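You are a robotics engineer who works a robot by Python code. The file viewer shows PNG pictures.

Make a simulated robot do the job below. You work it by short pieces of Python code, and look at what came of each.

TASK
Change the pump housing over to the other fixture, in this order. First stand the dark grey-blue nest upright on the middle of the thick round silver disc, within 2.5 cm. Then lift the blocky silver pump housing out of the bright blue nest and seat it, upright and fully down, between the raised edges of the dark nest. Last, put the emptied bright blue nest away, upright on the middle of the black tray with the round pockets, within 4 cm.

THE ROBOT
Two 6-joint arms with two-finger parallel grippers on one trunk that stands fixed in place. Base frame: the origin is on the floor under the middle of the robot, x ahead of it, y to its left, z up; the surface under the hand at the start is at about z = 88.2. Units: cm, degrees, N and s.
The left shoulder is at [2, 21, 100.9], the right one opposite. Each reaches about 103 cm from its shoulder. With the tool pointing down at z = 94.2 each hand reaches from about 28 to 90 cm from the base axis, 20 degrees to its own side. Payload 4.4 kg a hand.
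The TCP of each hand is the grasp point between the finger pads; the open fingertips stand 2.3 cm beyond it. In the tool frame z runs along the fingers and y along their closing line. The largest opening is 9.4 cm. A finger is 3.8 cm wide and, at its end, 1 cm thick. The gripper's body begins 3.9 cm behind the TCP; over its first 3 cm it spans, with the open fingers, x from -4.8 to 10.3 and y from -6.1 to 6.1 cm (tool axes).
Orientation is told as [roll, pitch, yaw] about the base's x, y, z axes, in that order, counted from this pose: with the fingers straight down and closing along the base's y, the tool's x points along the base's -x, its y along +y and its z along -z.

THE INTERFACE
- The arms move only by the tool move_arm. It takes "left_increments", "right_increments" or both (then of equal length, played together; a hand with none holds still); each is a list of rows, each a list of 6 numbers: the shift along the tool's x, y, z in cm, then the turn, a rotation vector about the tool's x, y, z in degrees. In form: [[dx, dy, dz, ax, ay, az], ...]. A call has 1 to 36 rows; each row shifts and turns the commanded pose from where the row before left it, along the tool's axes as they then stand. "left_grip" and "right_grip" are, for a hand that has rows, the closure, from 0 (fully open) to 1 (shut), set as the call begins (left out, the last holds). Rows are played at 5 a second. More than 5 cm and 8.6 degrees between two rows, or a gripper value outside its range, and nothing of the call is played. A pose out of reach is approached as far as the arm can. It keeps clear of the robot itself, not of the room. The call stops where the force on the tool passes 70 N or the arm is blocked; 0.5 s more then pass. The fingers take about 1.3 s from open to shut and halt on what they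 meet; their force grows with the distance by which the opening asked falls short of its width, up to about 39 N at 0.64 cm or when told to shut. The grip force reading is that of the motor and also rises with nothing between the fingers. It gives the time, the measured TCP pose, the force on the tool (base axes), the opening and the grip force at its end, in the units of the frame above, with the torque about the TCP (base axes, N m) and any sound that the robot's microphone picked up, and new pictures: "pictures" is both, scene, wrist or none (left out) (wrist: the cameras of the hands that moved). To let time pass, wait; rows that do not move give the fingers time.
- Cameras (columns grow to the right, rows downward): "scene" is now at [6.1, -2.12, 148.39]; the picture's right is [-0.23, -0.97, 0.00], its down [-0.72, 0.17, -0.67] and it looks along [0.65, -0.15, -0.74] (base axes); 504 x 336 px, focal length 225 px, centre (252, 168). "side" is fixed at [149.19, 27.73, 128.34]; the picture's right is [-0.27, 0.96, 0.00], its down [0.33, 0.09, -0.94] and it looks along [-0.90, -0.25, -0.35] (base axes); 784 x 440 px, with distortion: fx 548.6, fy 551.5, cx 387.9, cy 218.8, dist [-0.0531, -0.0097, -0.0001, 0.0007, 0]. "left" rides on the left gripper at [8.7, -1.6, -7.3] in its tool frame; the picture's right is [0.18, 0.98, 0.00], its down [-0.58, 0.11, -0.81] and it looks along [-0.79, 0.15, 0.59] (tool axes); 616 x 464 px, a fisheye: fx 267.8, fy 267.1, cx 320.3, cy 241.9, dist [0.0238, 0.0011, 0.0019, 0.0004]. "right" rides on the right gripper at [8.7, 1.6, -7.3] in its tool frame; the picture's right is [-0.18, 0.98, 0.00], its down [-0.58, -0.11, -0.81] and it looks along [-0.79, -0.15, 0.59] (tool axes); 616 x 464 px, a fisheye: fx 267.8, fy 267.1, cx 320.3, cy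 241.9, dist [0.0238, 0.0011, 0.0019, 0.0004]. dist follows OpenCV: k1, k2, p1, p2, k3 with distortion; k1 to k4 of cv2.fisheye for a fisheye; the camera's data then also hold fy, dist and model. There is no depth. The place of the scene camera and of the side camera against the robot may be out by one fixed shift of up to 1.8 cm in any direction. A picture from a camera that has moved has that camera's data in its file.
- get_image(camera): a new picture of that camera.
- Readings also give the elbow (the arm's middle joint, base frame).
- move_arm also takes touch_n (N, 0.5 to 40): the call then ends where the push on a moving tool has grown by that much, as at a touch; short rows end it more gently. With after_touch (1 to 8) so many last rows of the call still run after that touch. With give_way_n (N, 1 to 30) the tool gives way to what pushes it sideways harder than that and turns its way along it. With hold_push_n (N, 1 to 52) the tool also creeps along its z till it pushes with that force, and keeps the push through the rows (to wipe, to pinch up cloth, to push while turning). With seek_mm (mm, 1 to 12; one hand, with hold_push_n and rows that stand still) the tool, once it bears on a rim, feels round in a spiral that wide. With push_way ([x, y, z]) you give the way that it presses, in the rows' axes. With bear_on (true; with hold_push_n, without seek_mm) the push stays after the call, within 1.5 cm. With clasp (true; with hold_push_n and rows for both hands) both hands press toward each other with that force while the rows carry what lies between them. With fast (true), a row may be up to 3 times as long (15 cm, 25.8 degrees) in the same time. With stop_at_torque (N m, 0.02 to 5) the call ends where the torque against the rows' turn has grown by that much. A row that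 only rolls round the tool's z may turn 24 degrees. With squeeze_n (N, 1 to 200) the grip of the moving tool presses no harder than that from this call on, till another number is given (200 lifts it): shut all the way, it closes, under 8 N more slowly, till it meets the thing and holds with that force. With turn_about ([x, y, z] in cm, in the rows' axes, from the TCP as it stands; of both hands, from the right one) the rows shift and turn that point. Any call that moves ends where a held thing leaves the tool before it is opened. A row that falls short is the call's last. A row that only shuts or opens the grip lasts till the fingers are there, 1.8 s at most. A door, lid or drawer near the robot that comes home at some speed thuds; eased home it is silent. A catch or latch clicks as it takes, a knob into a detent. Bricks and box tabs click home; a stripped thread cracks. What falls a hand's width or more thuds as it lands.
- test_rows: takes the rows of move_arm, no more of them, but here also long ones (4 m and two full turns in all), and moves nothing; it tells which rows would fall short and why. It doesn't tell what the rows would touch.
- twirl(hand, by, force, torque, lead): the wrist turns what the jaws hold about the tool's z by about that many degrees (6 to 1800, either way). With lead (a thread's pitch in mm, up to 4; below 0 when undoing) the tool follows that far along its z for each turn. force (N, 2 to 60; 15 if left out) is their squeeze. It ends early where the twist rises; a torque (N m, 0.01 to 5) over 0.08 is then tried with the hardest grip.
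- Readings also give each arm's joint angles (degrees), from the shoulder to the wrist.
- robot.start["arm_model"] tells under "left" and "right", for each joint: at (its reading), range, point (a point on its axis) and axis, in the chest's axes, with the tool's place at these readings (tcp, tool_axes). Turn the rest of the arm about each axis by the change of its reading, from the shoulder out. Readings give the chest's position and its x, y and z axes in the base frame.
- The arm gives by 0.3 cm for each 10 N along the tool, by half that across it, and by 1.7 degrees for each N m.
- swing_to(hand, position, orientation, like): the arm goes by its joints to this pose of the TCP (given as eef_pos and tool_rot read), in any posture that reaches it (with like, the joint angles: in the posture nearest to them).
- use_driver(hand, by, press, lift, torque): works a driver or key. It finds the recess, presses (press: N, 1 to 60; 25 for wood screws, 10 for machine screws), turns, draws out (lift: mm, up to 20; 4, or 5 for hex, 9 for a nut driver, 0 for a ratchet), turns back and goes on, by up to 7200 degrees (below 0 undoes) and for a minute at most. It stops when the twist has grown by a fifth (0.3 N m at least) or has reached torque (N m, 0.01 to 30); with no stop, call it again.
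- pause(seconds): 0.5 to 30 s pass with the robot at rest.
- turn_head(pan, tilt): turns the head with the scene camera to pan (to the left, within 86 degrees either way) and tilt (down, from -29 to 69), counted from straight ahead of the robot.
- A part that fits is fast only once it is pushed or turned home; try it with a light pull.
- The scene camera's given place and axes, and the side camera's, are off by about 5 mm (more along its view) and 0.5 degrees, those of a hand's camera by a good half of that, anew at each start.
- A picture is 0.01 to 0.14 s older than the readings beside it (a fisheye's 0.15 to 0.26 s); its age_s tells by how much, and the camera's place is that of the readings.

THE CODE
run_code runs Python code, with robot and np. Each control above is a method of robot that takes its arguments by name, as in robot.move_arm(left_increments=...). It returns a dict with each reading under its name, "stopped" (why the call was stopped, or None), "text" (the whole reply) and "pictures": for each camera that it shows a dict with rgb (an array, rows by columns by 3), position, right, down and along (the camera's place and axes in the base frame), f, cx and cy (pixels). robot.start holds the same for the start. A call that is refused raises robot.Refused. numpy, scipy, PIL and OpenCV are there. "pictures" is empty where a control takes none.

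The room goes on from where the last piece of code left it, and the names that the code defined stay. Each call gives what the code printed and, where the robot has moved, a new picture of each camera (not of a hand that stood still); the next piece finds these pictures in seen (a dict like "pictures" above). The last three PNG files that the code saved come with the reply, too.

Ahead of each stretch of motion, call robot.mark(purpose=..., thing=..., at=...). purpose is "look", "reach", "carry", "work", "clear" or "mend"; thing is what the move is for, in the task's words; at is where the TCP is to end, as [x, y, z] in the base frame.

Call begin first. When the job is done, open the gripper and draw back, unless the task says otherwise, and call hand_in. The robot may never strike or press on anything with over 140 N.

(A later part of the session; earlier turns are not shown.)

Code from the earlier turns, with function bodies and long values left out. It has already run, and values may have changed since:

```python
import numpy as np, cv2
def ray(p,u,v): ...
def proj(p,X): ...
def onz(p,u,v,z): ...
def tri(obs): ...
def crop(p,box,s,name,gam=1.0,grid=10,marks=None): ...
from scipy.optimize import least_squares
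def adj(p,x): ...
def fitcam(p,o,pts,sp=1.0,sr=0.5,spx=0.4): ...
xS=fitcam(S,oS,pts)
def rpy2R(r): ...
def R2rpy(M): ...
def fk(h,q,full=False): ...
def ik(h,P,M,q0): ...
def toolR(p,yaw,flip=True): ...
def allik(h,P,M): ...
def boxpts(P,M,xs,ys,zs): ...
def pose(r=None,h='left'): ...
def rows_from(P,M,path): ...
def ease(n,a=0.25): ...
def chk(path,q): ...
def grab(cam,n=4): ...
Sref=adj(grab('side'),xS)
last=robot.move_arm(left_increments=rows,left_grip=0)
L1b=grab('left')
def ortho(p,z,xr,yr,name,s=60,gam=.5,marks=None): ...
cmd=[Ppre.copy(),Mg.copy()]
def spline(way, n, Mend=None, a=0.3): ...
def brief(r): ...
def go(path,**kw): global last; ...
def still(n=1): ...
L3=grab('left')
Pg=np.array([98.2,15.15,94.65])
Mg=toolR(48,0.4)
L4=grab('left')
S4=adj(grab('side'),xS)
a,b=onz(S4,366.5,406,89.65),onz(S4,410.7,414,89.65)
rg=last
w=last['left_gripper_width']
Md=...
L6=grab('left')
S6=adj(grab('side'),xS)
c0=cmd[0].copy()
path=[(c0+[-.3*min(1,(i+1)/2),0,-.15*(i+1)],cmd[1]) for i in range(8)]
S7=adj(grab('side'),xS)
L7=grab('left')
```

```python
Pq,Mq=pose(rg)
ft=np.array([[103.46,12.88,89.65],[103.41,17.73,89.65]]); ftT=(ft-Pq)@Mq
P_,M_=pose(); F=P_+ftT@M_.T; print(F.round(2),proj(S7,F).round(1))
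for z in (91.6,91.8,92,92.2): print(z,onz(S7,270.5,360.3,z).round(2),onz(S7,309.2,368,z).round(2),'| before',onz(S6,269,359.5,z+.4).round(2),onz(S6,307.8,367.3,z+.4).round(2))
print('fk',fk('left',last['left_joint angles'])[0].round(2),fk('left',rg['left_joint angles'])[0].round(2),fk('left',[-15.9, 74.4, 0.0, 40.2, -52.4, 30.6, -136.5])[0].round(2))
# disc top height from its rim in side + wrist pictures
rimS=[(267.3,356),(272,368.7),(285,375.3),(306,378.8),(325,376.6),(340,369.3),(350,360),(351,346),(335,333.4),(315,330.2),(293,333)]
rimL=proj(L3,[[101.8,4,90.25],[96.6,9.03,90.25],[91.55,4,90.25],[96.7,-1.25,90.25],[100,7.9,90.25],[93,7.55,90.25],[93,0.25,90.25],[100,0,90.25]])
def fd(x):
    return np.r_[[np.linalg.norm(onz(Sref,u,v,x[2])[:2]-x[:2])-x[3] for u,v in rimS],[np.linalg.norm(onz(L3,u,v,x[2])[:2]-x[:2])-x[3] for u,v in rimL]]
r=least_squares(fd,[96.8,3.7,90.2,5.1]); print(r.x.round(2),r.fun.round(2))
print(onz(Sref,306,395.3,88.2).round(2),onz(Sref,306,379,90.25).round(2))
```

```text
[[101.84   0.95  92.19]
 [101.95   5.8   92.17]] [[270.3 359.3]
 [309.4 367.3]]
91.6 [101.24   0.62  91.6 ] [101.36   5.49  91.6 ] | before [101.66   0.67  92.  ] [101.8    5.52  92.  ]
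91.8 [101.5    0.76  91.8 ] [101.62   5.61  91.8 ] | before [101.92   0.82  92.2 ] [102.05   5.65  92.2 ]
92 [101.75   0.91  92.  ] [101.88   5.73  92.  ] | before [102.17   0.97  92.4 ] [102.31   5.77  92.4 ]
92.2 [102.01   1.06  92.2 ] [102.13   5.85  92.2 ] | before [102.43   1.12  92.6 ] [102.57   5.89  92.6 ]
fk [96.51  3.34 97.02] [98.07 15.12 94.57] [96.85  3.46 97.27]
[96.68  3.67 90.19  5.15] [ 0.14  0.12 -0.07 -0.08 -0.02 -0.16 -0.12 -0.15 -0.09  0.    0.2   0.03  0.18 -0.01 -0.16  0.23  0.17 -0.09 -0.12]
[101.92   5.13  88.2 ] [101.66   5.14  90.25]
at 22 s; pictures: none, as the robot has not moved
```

```python
r=robot.pause(seconds=0.5); brief(r)
```

```text
{'stopped': None, 'clock': 22.8, 'left_eef_pos': [96.52, 3.44, 97.18], 'left_tool_rot': [0.2, 47.7, 178.5], 'left_wrist_force': [0.3, 0.3, 0.1], 'left_wrist_torque': [0.03, 0.01, 0.04], 'left_gripper_width': 8.05, 'left_grip_force': 34.4, 'left_joint angles': [-15.8, 73.4, 0.0, 43.1, -55.0, 29.4, -133.6]}
at 23 s; pictures: scene, side
```

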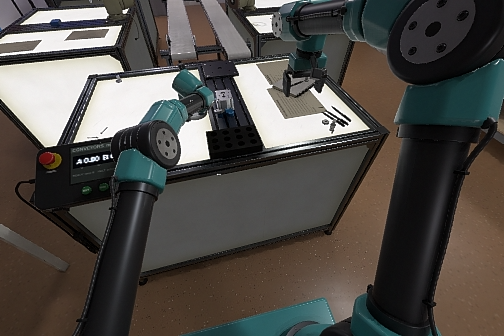

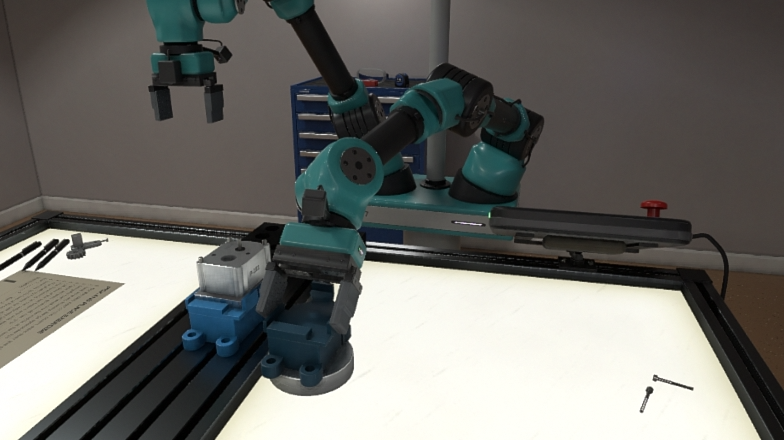

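```python
cmd[0]=np.array([96.55,3.45,97.0]); cmd[1]=Md
c0=cmd[0].copy(); Pv=np.array([91.0,2.0,104.0])
path=[(c0+[0,0,.02],cmd[1]),(c0+[0,0,.04],cmd[1])]+spline([c0+[-2,0,4],Pv+[1,1.2,-1],Pv],9,toolR(48,-1))
robot.mark(purpose='clear',thing='dark grey-blue nest',at=Pv.tolist())
go(path,left_grip=0)
r8=last
L8=grab('left'); S8=adj(grab('side'),xS)
crop(S8,(170,225,370,405),6,'b.png',0.6)
crop(L8,(260,20,560,290),4,'a.png',0.6,grid=20)
```

```text
{'stopped': None, 'clock': 25.7, 'left_eef_pos': [91.21, 2.02, 103.93], 'left_tool_rot': [0.1, 47.8, 178.8], 'left_wrist_force': [0.1, 0.7, 0.4], 'left_wrist_torque': [0.0, 0.03, -0.02], 'left_gripper_width': 9.4, 'left_grip_force': 0.0, 'left_joint angles': [-18.5, 60.2, 0.0, 64.0, -68.9, 28.1, -116.2]}
meas-cmd [ 0.21  0.02 -0.07]
at 26 s; pictures: scene, left, side, b.png, a.png
```

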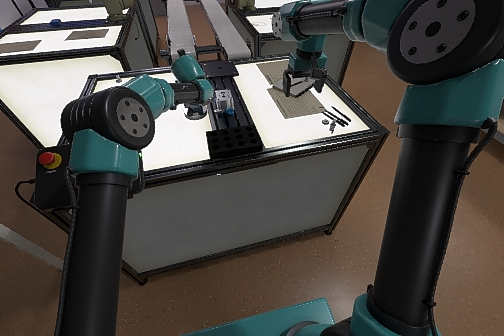

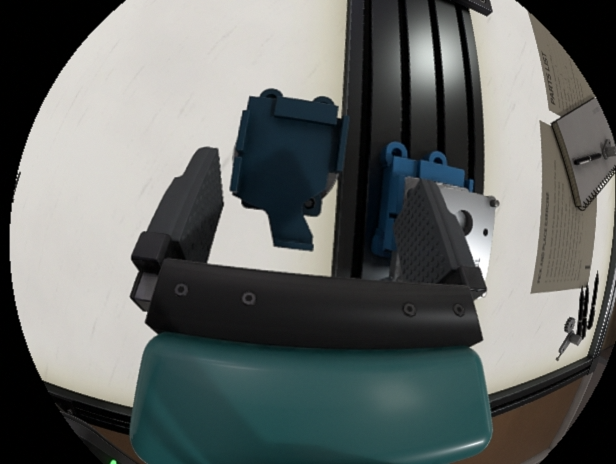

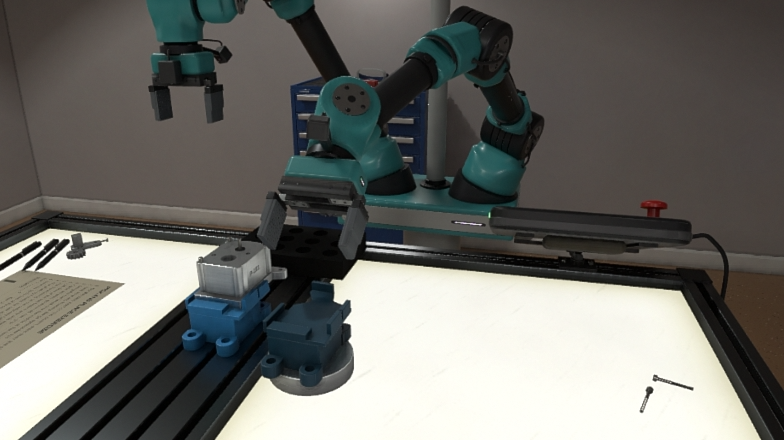

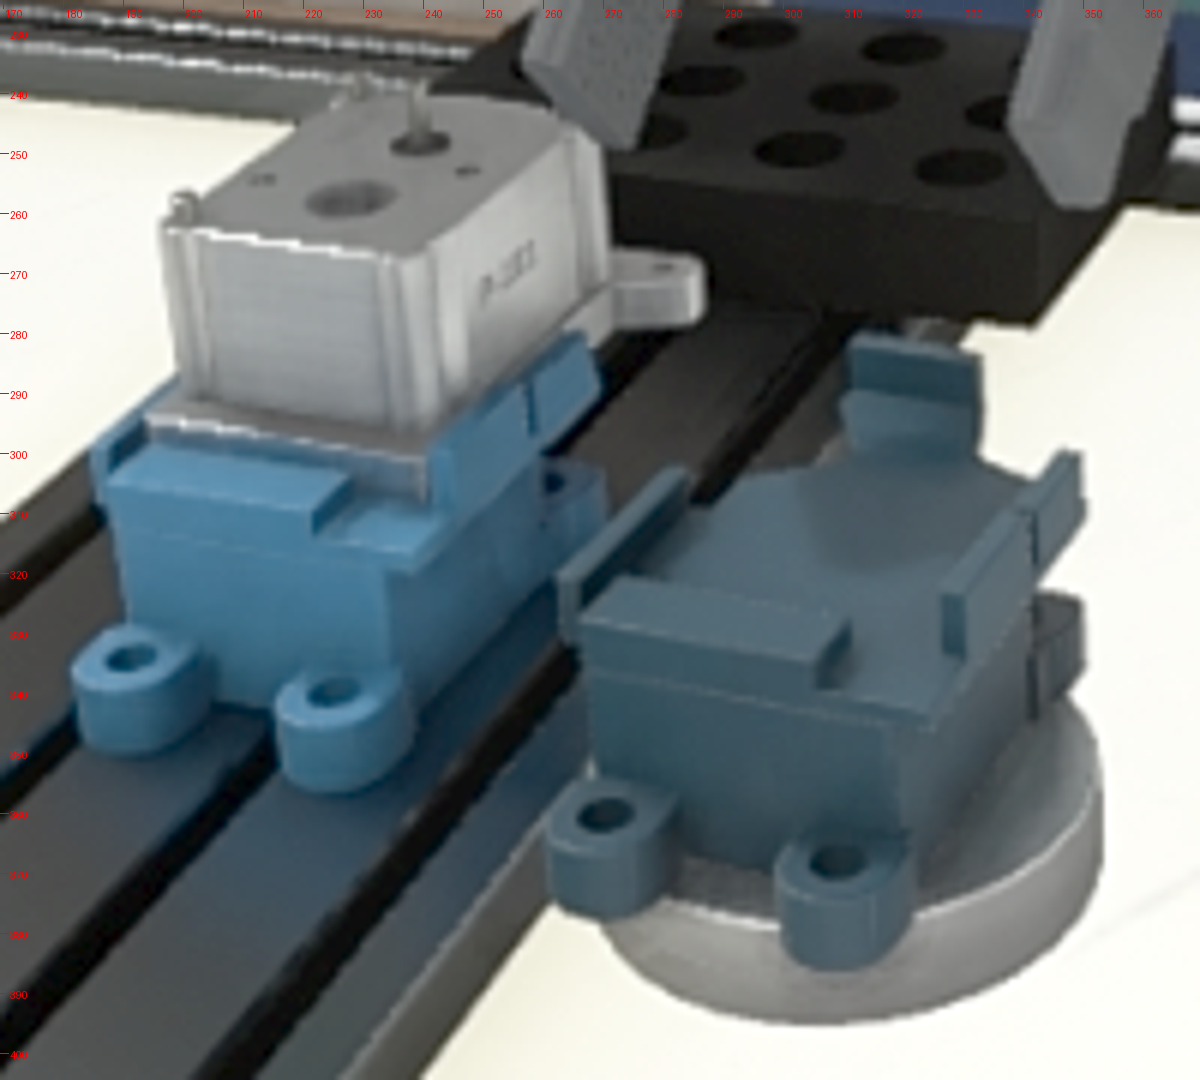

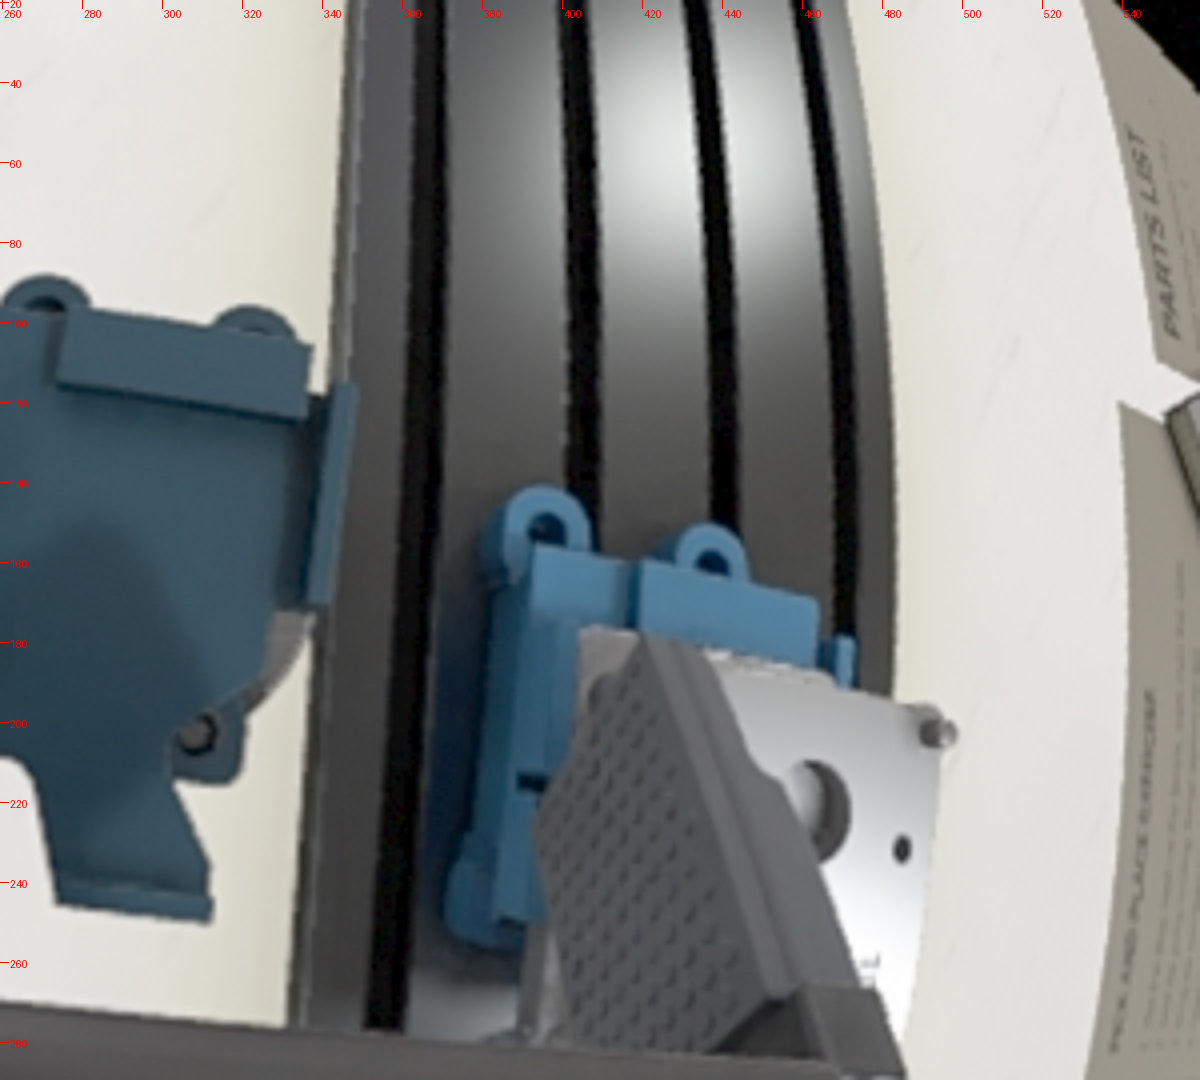

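```python
ortho(Sref,99.42,(83,99),(-16,-3),'a.png',gam=1)
ortho(L7,99.42,(83,99),(-16,-3),'b.png',gam=.8)
ortho(L1b,99.42,(83,99),(-16,-3),'c.png',gam=.8)
```

```text
at 26 s; pictures: a.png, b.png, c.png
```

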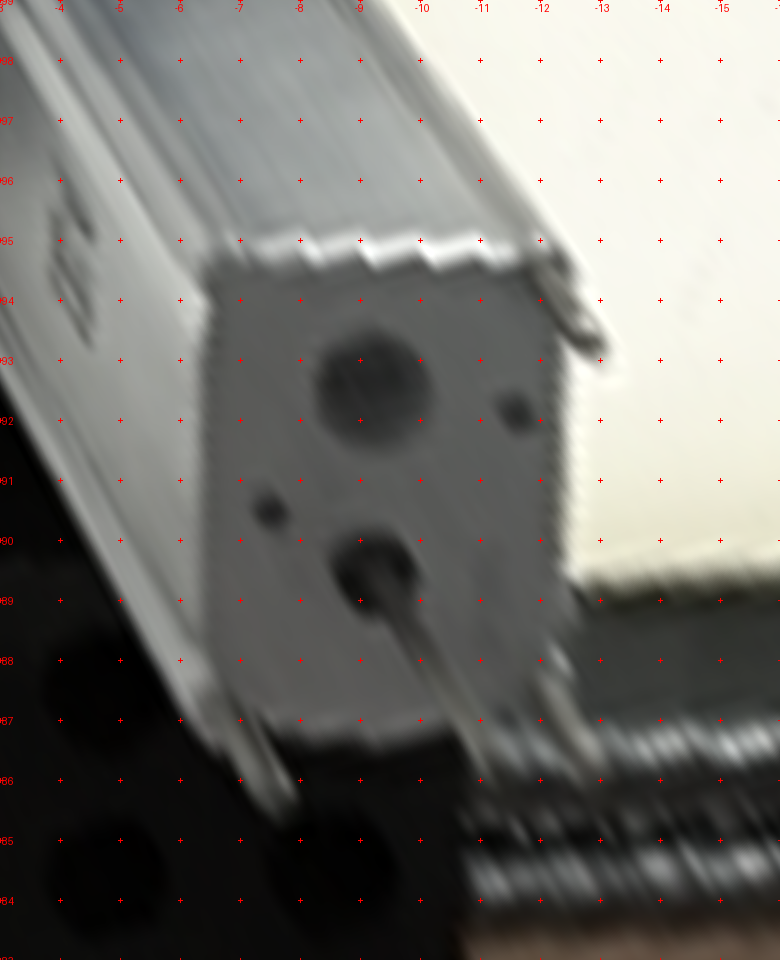

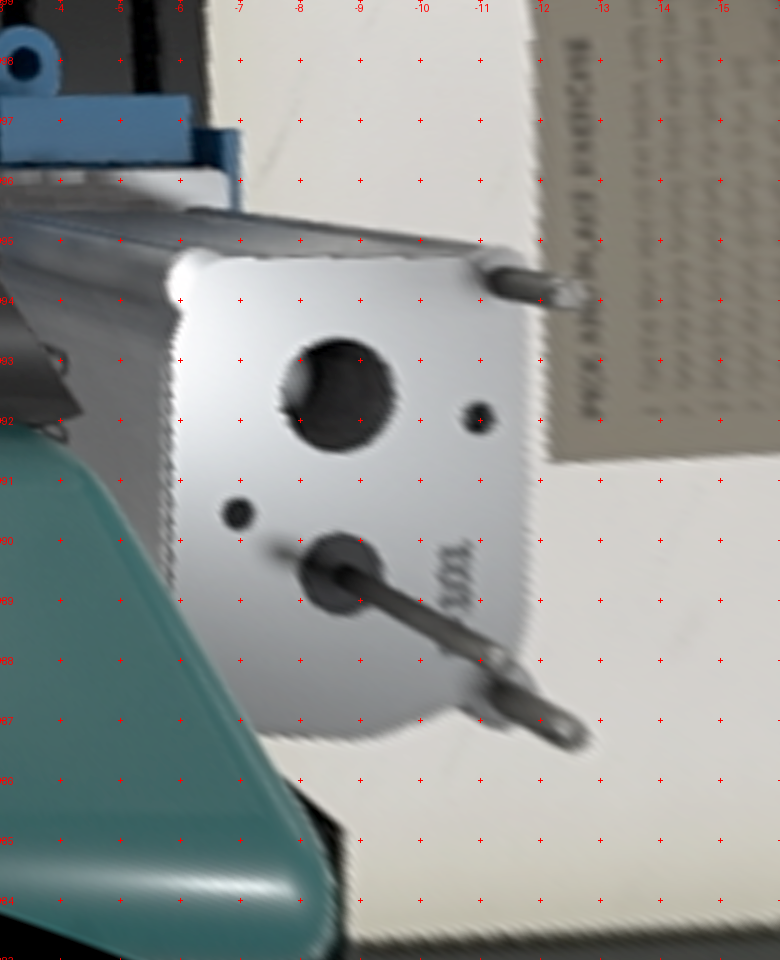

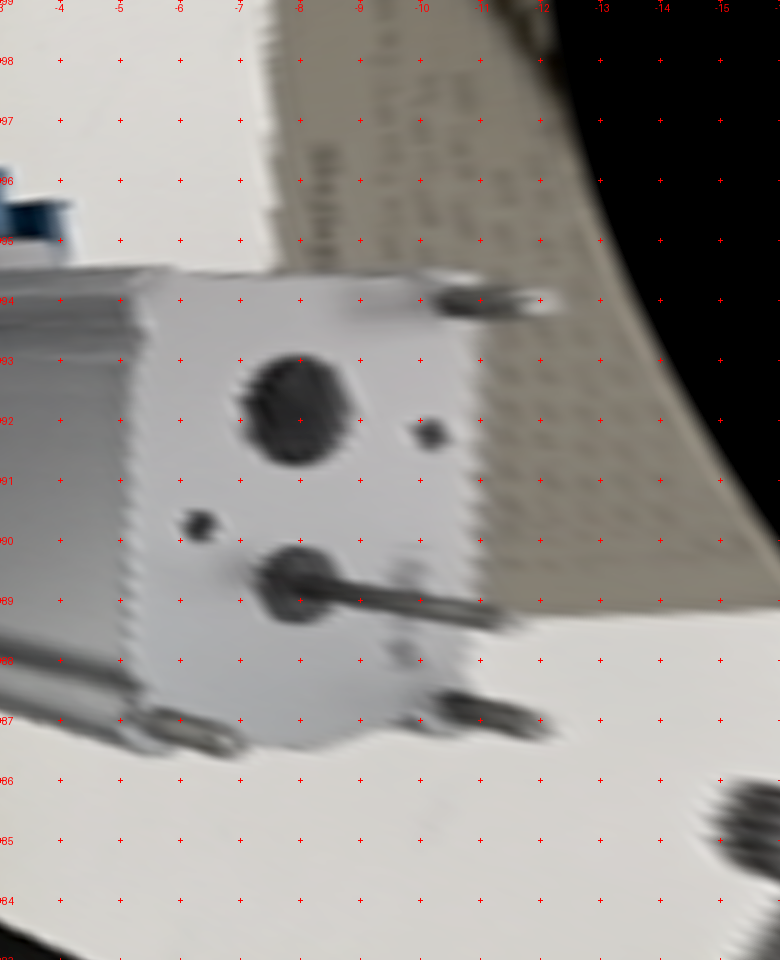

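```python
Ph=np.array([90.3,-9.3,98.9]); Mh=toolR(48,0.5)
Pp=Ph-6.5*Mh[:,2]
c0=cmd[0].copy()
path=spline([c0+[-3,-3,2.5],Pp+[0,3,2],Pp],11,Mh)
for P_,M_ in path[::2]: print(P_.round(1),(P_+M_@[-1.9,4.7,2.3]).round(1))
chk(path,last['left_joint angles'])
robot.mark(purpose='reach',thing='pump housing',at=Pp.round(1).tolist())
go(path)
r9=last
L9=grab('left'); S9=adj(grab('side'),xS)
crop(L9,(130,40,420,290),4,'a.png',0.6,grid=20)
ortho(L9,99.3,(82,99),(-16,-3),'b.png',gam=.8)
```

```text
[ 90.8   1.8 104.1] [ 91.2  -2.9 101.2]
[ 89.6   0.4 104.9] [ 89.9  -4.4 102. ]
[ 87.7  -2.5 105.4] [ 88.1  -7.2 102.4]
[ 86.3  -5.7 104.9] [ 86.7 -10.4 102. ]
[ 85.5  -8.4 103.8] [ 86.  -13.1 100.8]
[ 85.5  -9.3 103.2] [ 85.9 -14.  100.3]
0 [ 90.8   1.8 104.1] [ -19.   60.    0.   65.  -70.   28. -115.] 0.0
3 [ 88.6  -1.  105.3] [ -21.   58.    0.   69.  -74.   30. -108.] 0.0
6 [ 86.3  -5.7 104.9] [ -24.   58.    0.   72.  -78.   32. -101.] 0.0
9 [ 85.5  -9.1 103.4] [-26.  61.   0.  71. -80.  33. -97.] 0.0
10 [ 85.5  -9.3 103.2] [-26.  61.   0.  71. -80.  33. -97.] 0.0
{'stopped': None, 'clock': 28.4, 'left_eef_pos': [85.42, -9.42, 103.27], 'left_tool_rot': [-0.1, 47.8, -179.6], 'left_wrist_force': [0.0, 1.0, 0.1], 'left_wrist_torque': [0.03, 0.0, -0.01], 'left_gripper_width': 9.4, 'left_grip_force': 0.1, 'left_joint angles': [-26.4, 60.9, 0.0, 70.6, -79.5, 33.3, -97.5]}
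meas-cmd [-0.05 -0.08  0.02]
at 28 s; pictures: scene, left, side, a.png, b.png
```

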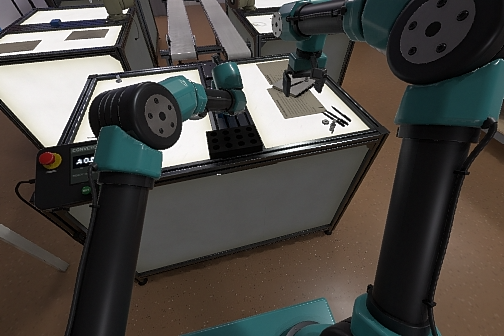

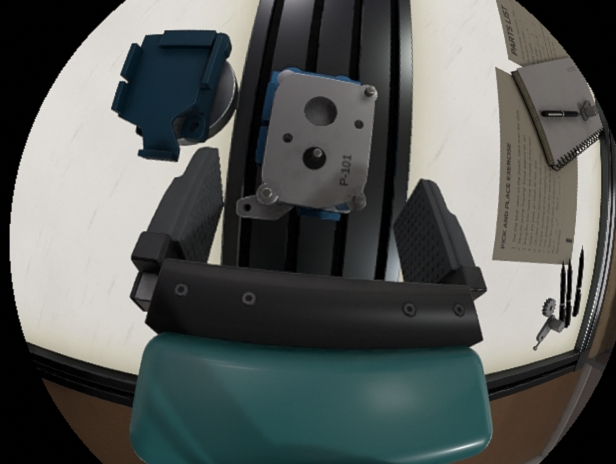

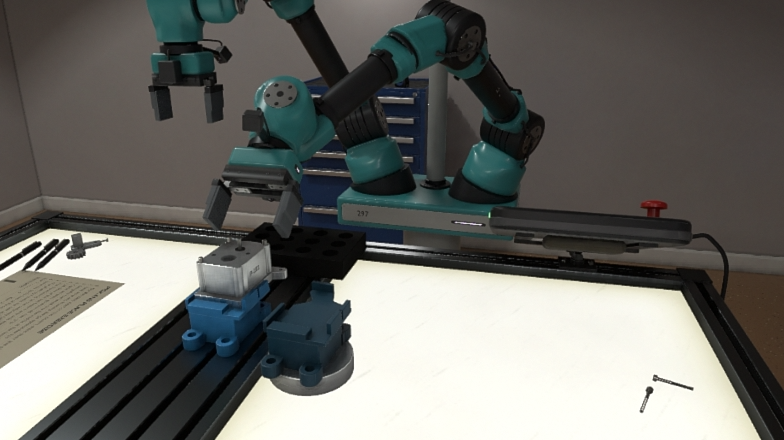

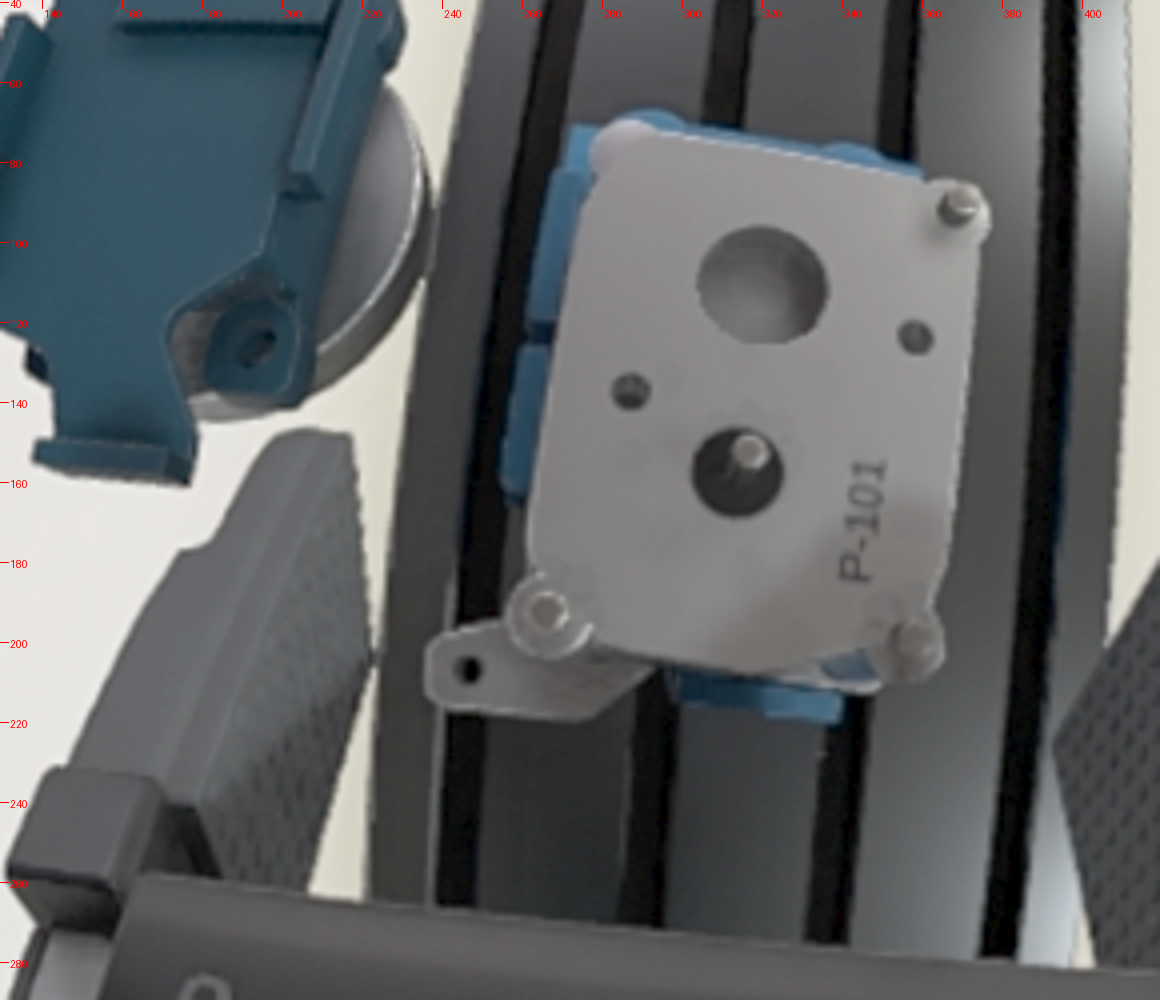

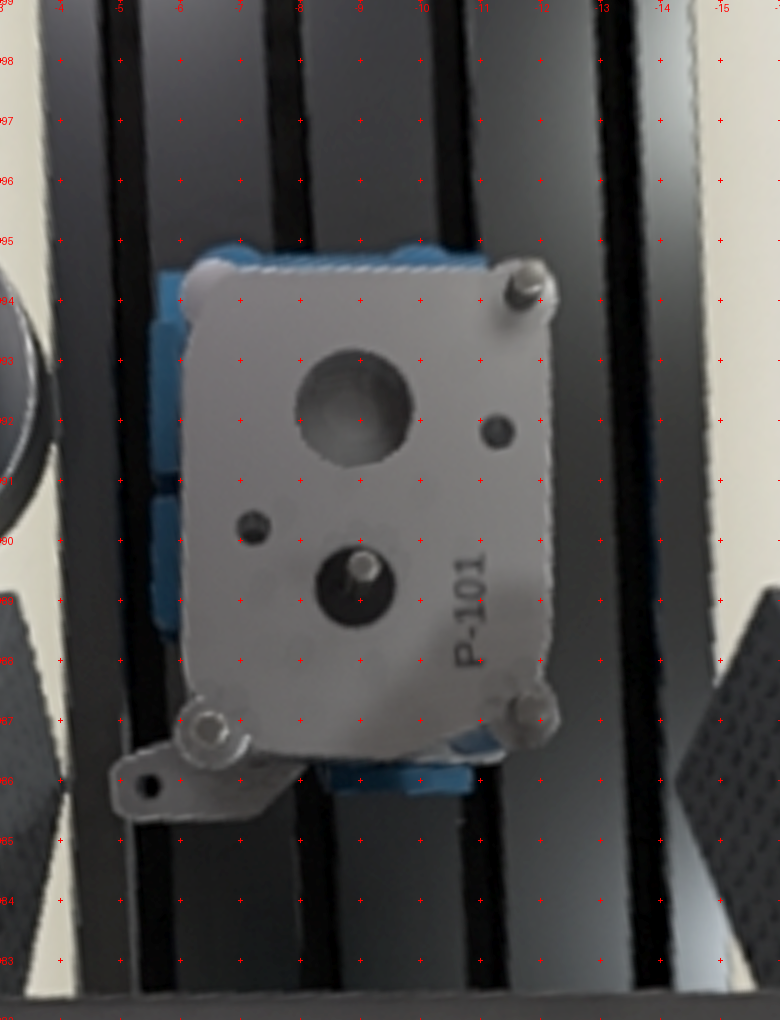

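```python
S9=adj(grab('side',8),xS)
crop(S9,(178,272,274,362),12,'a.png',0.7)
crop(S9,(256,276,354,390),10,'b.png',0.5)
crop(L8,(225,82,355,256),7,'c.png',0.45)
```

```text
at 28 s; pictures: a.png, b.png, c.png
```

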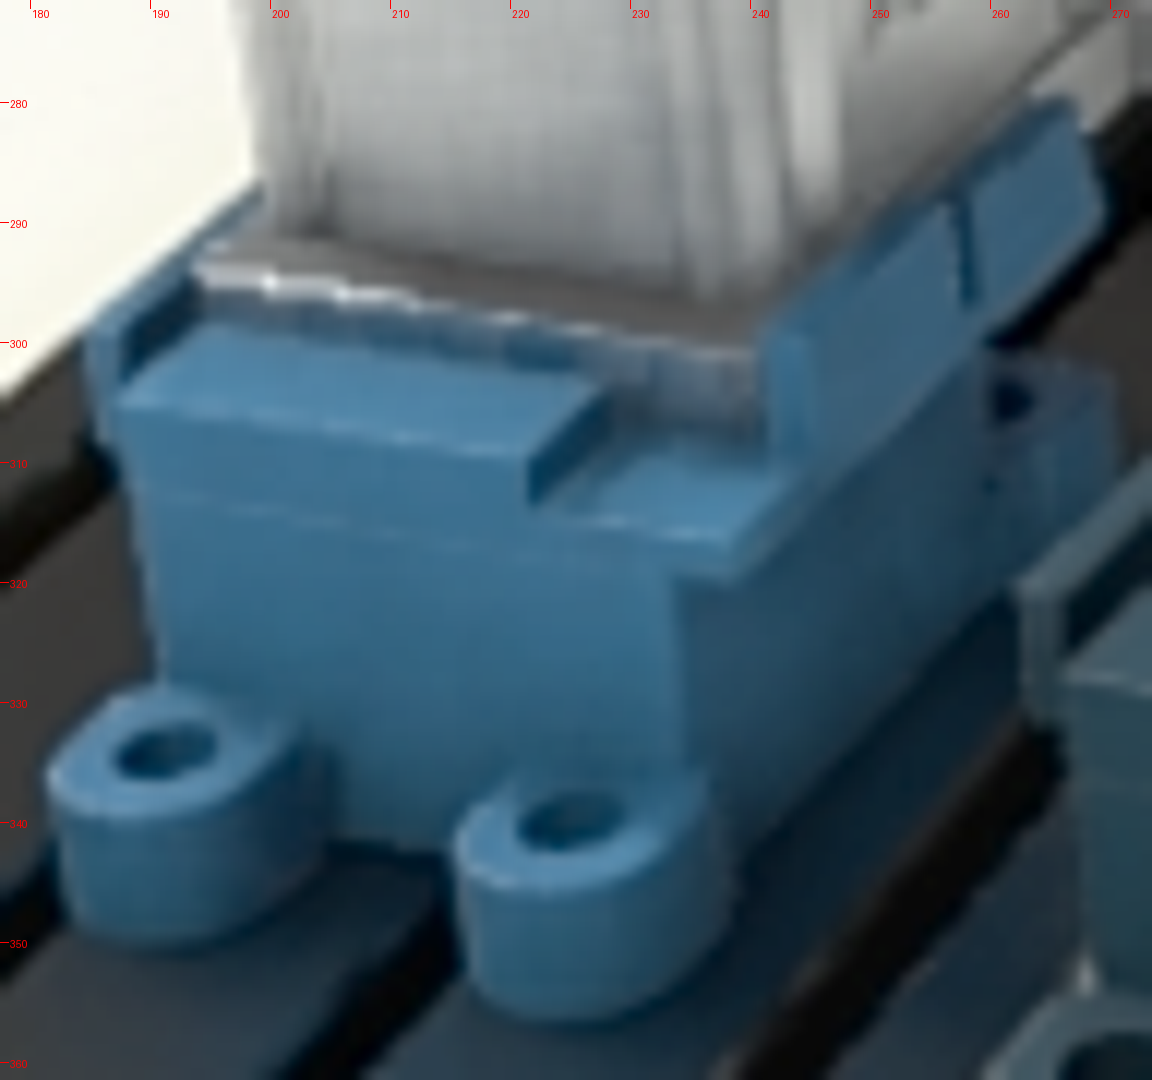

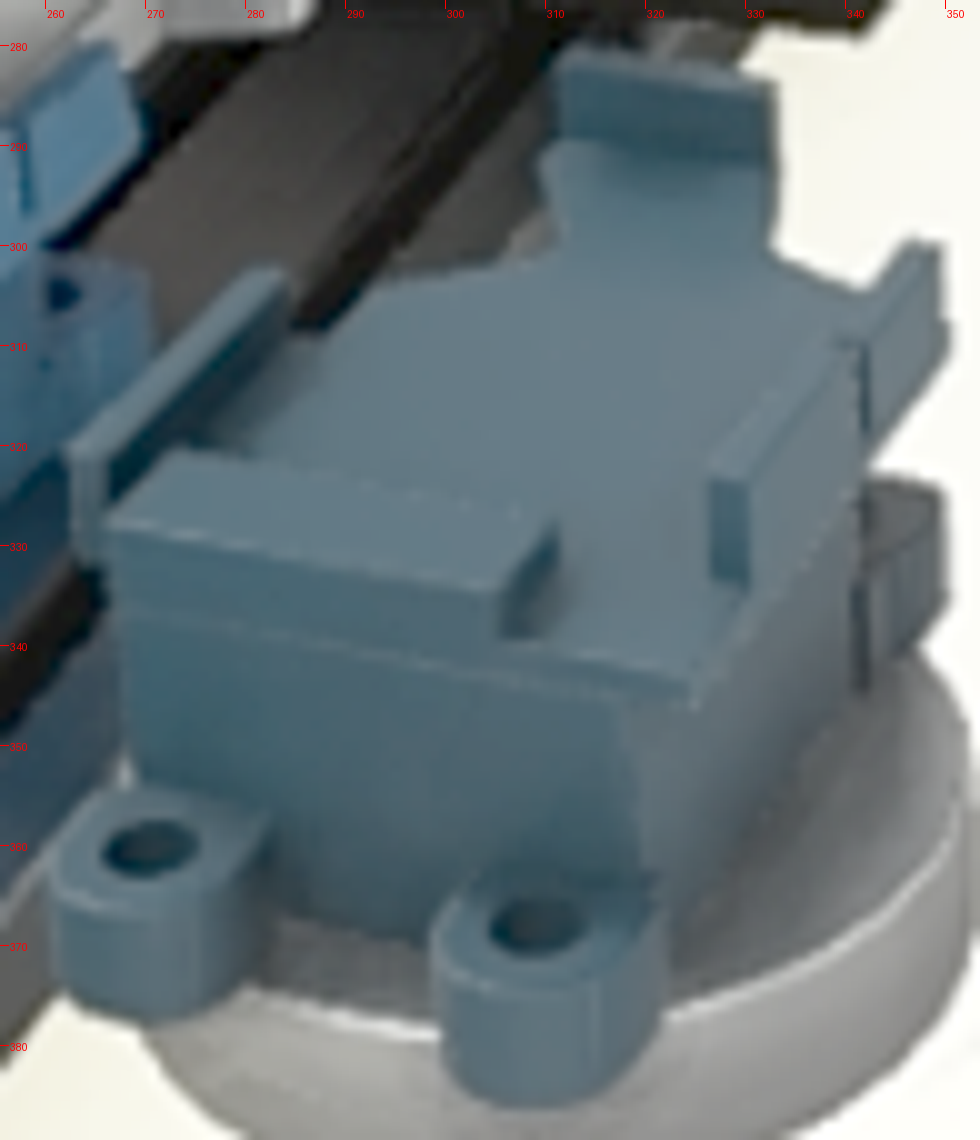

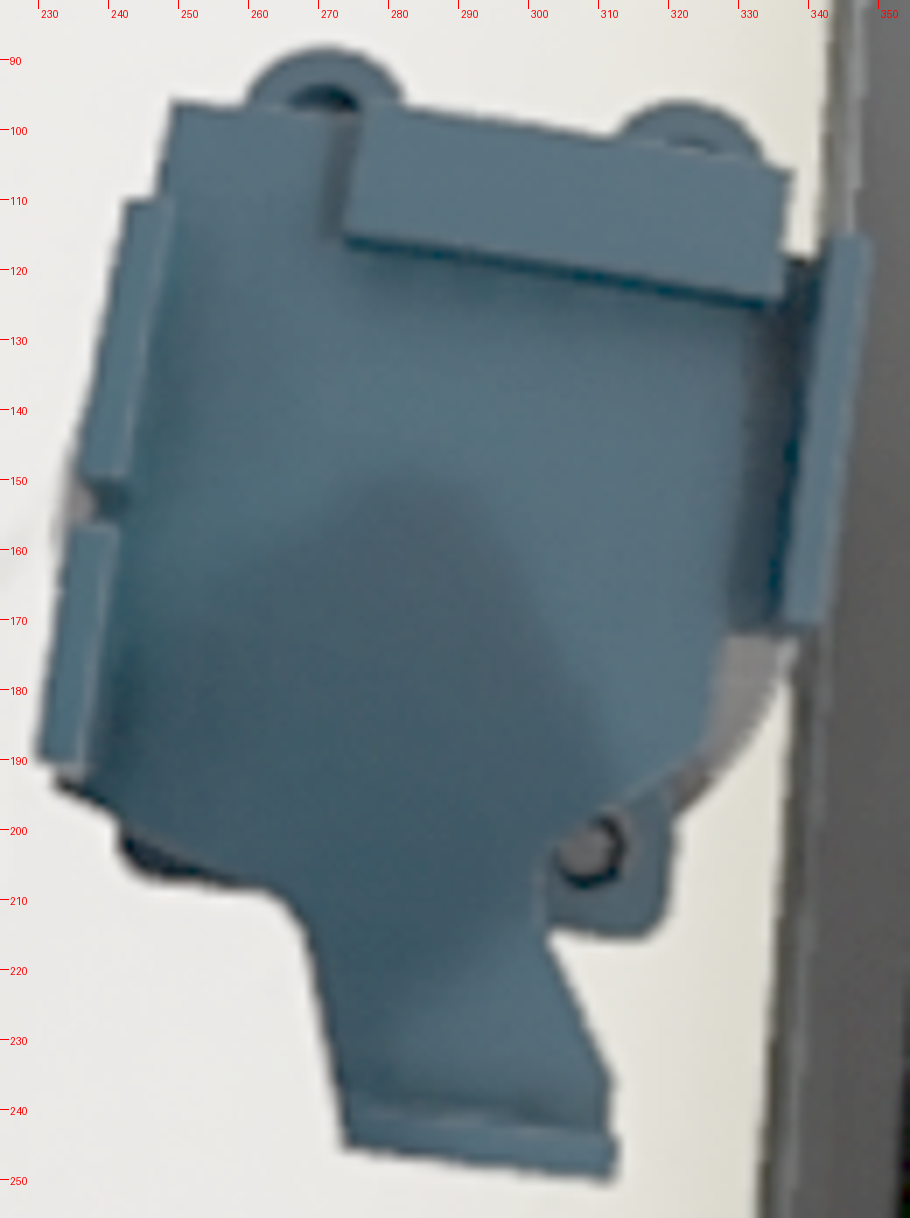

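```python
crop(L8,(372,135,482,265),9,'a.png',0.7)
crop(L7,(425,185,545,285),9,'b.png',0.7)
crop(L9,(105,22,240,168),8,'c.png',0.45)
```

```text
at 28 s; pictures: a.png, b.png, c.png
```

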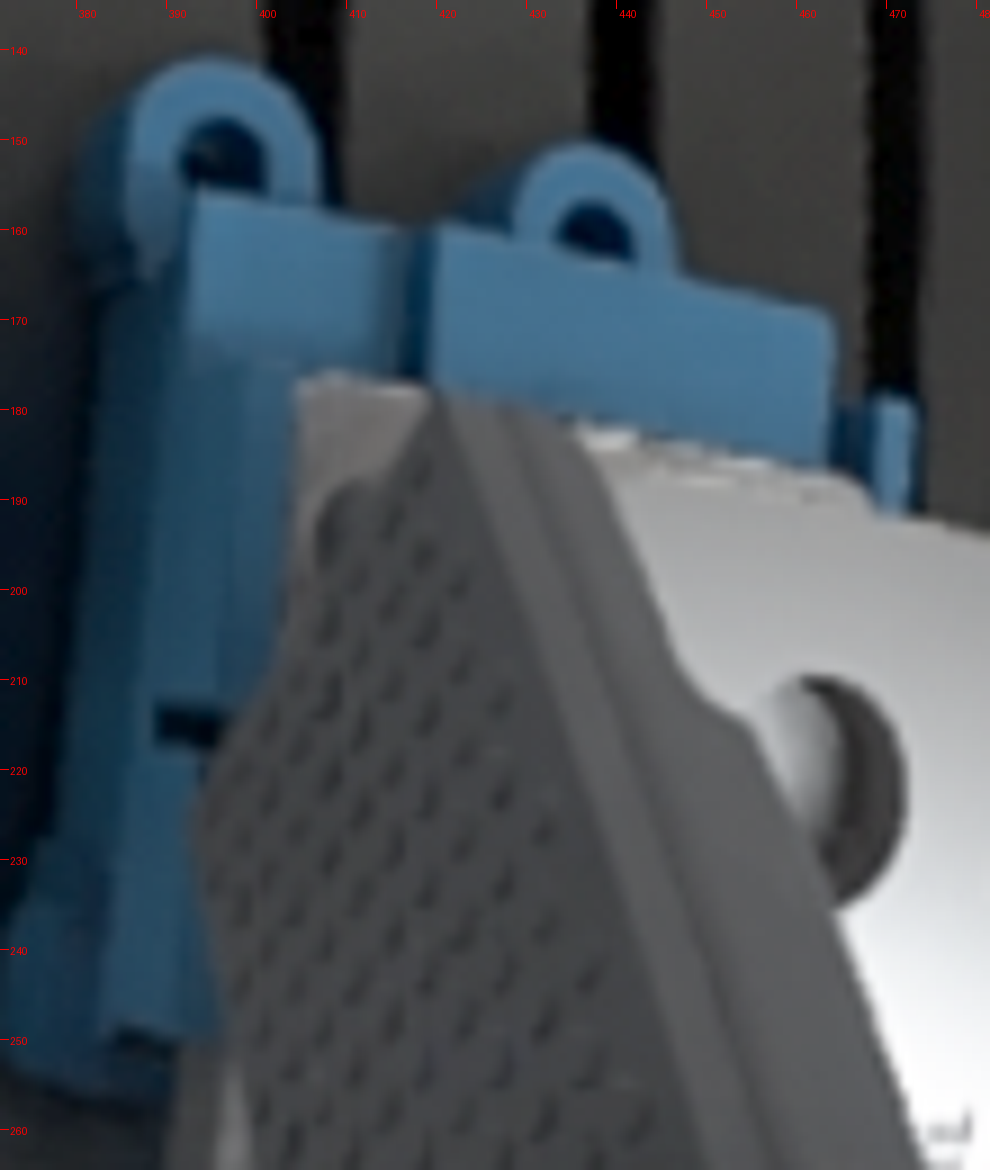

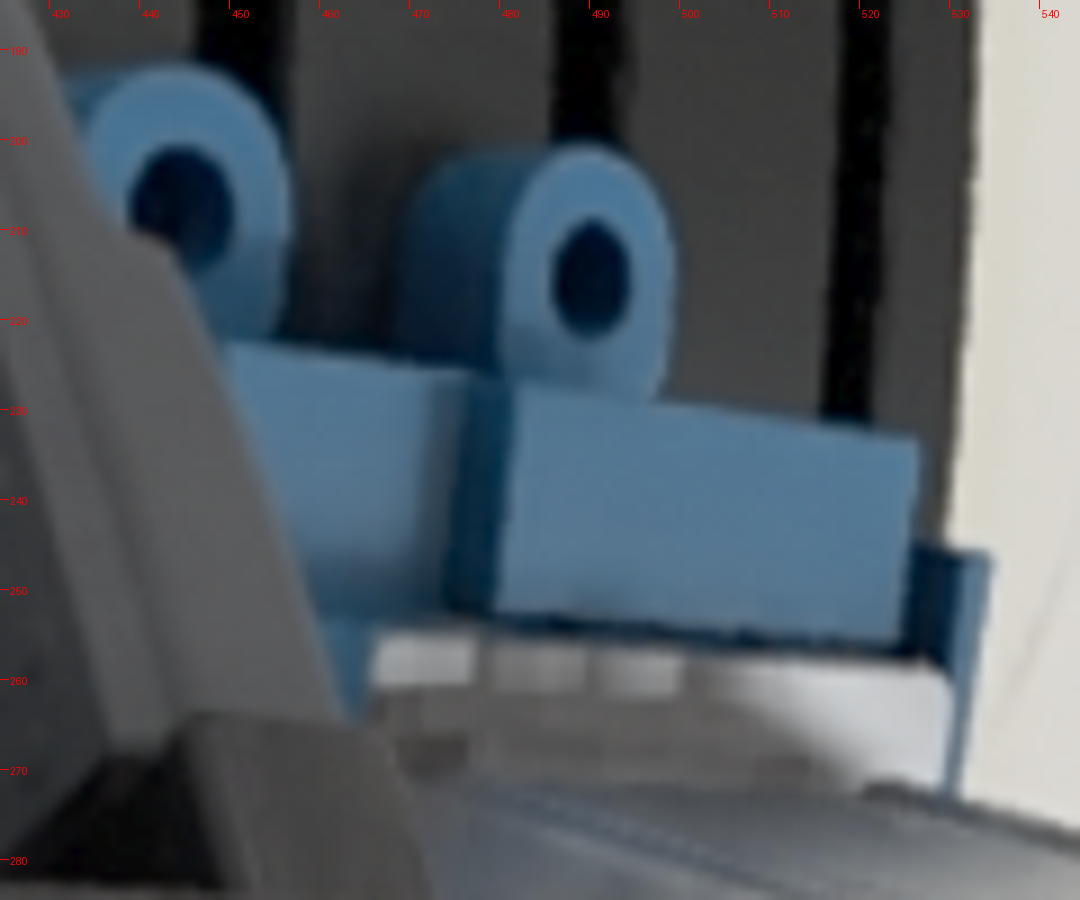

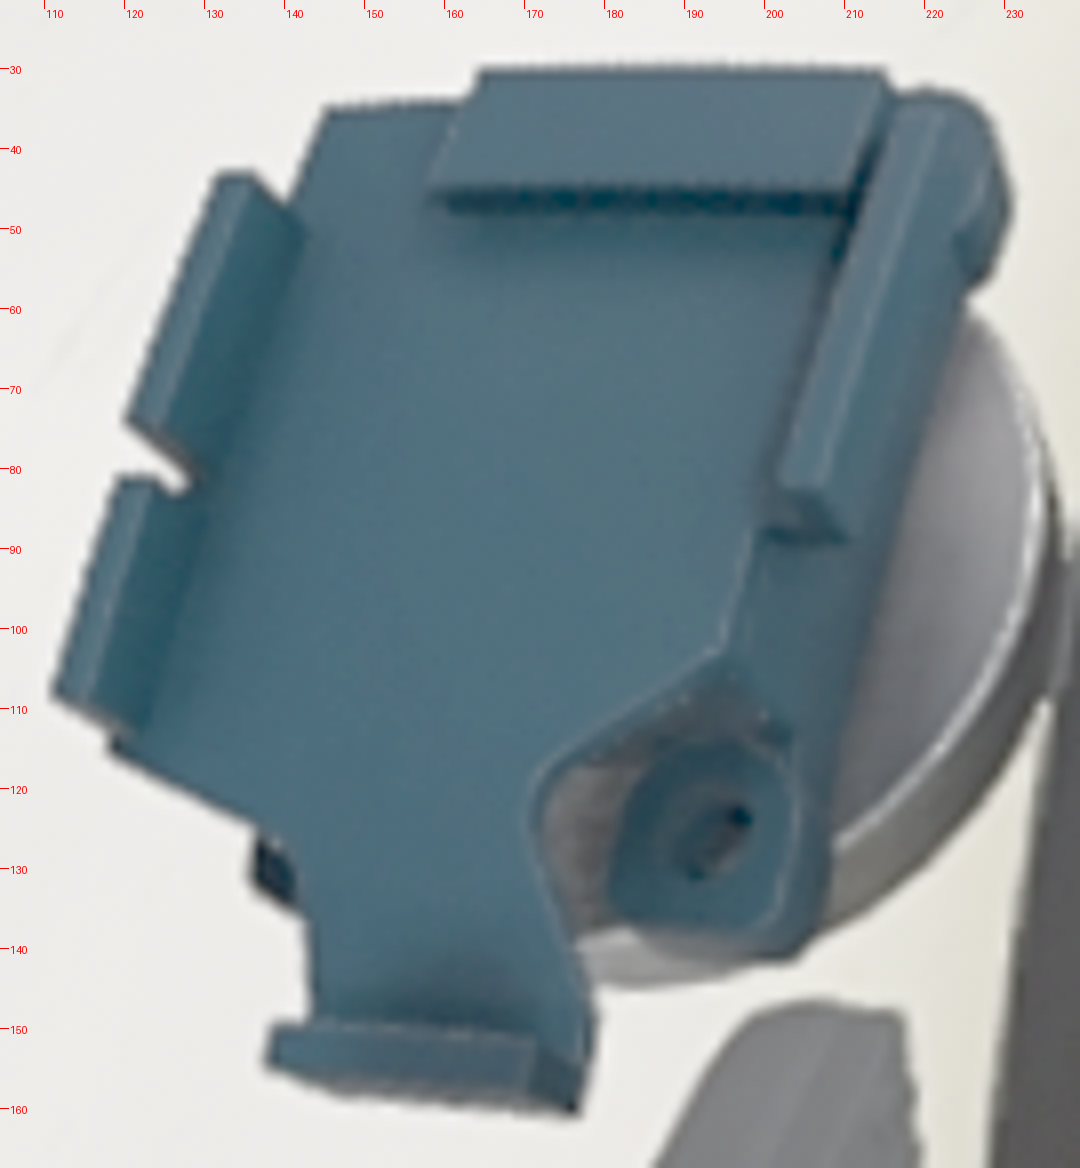

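```python
crop(L7,(222,110,405,275),6,'a.png',0.42)
crop(L9,(230,60,385,228),7,'b.png',0.7)
crop(L7,(485,275,580,410),8,'c.png',0.9)
```

```text
at 28 s; pictures: a.png, b.png, c.png
```

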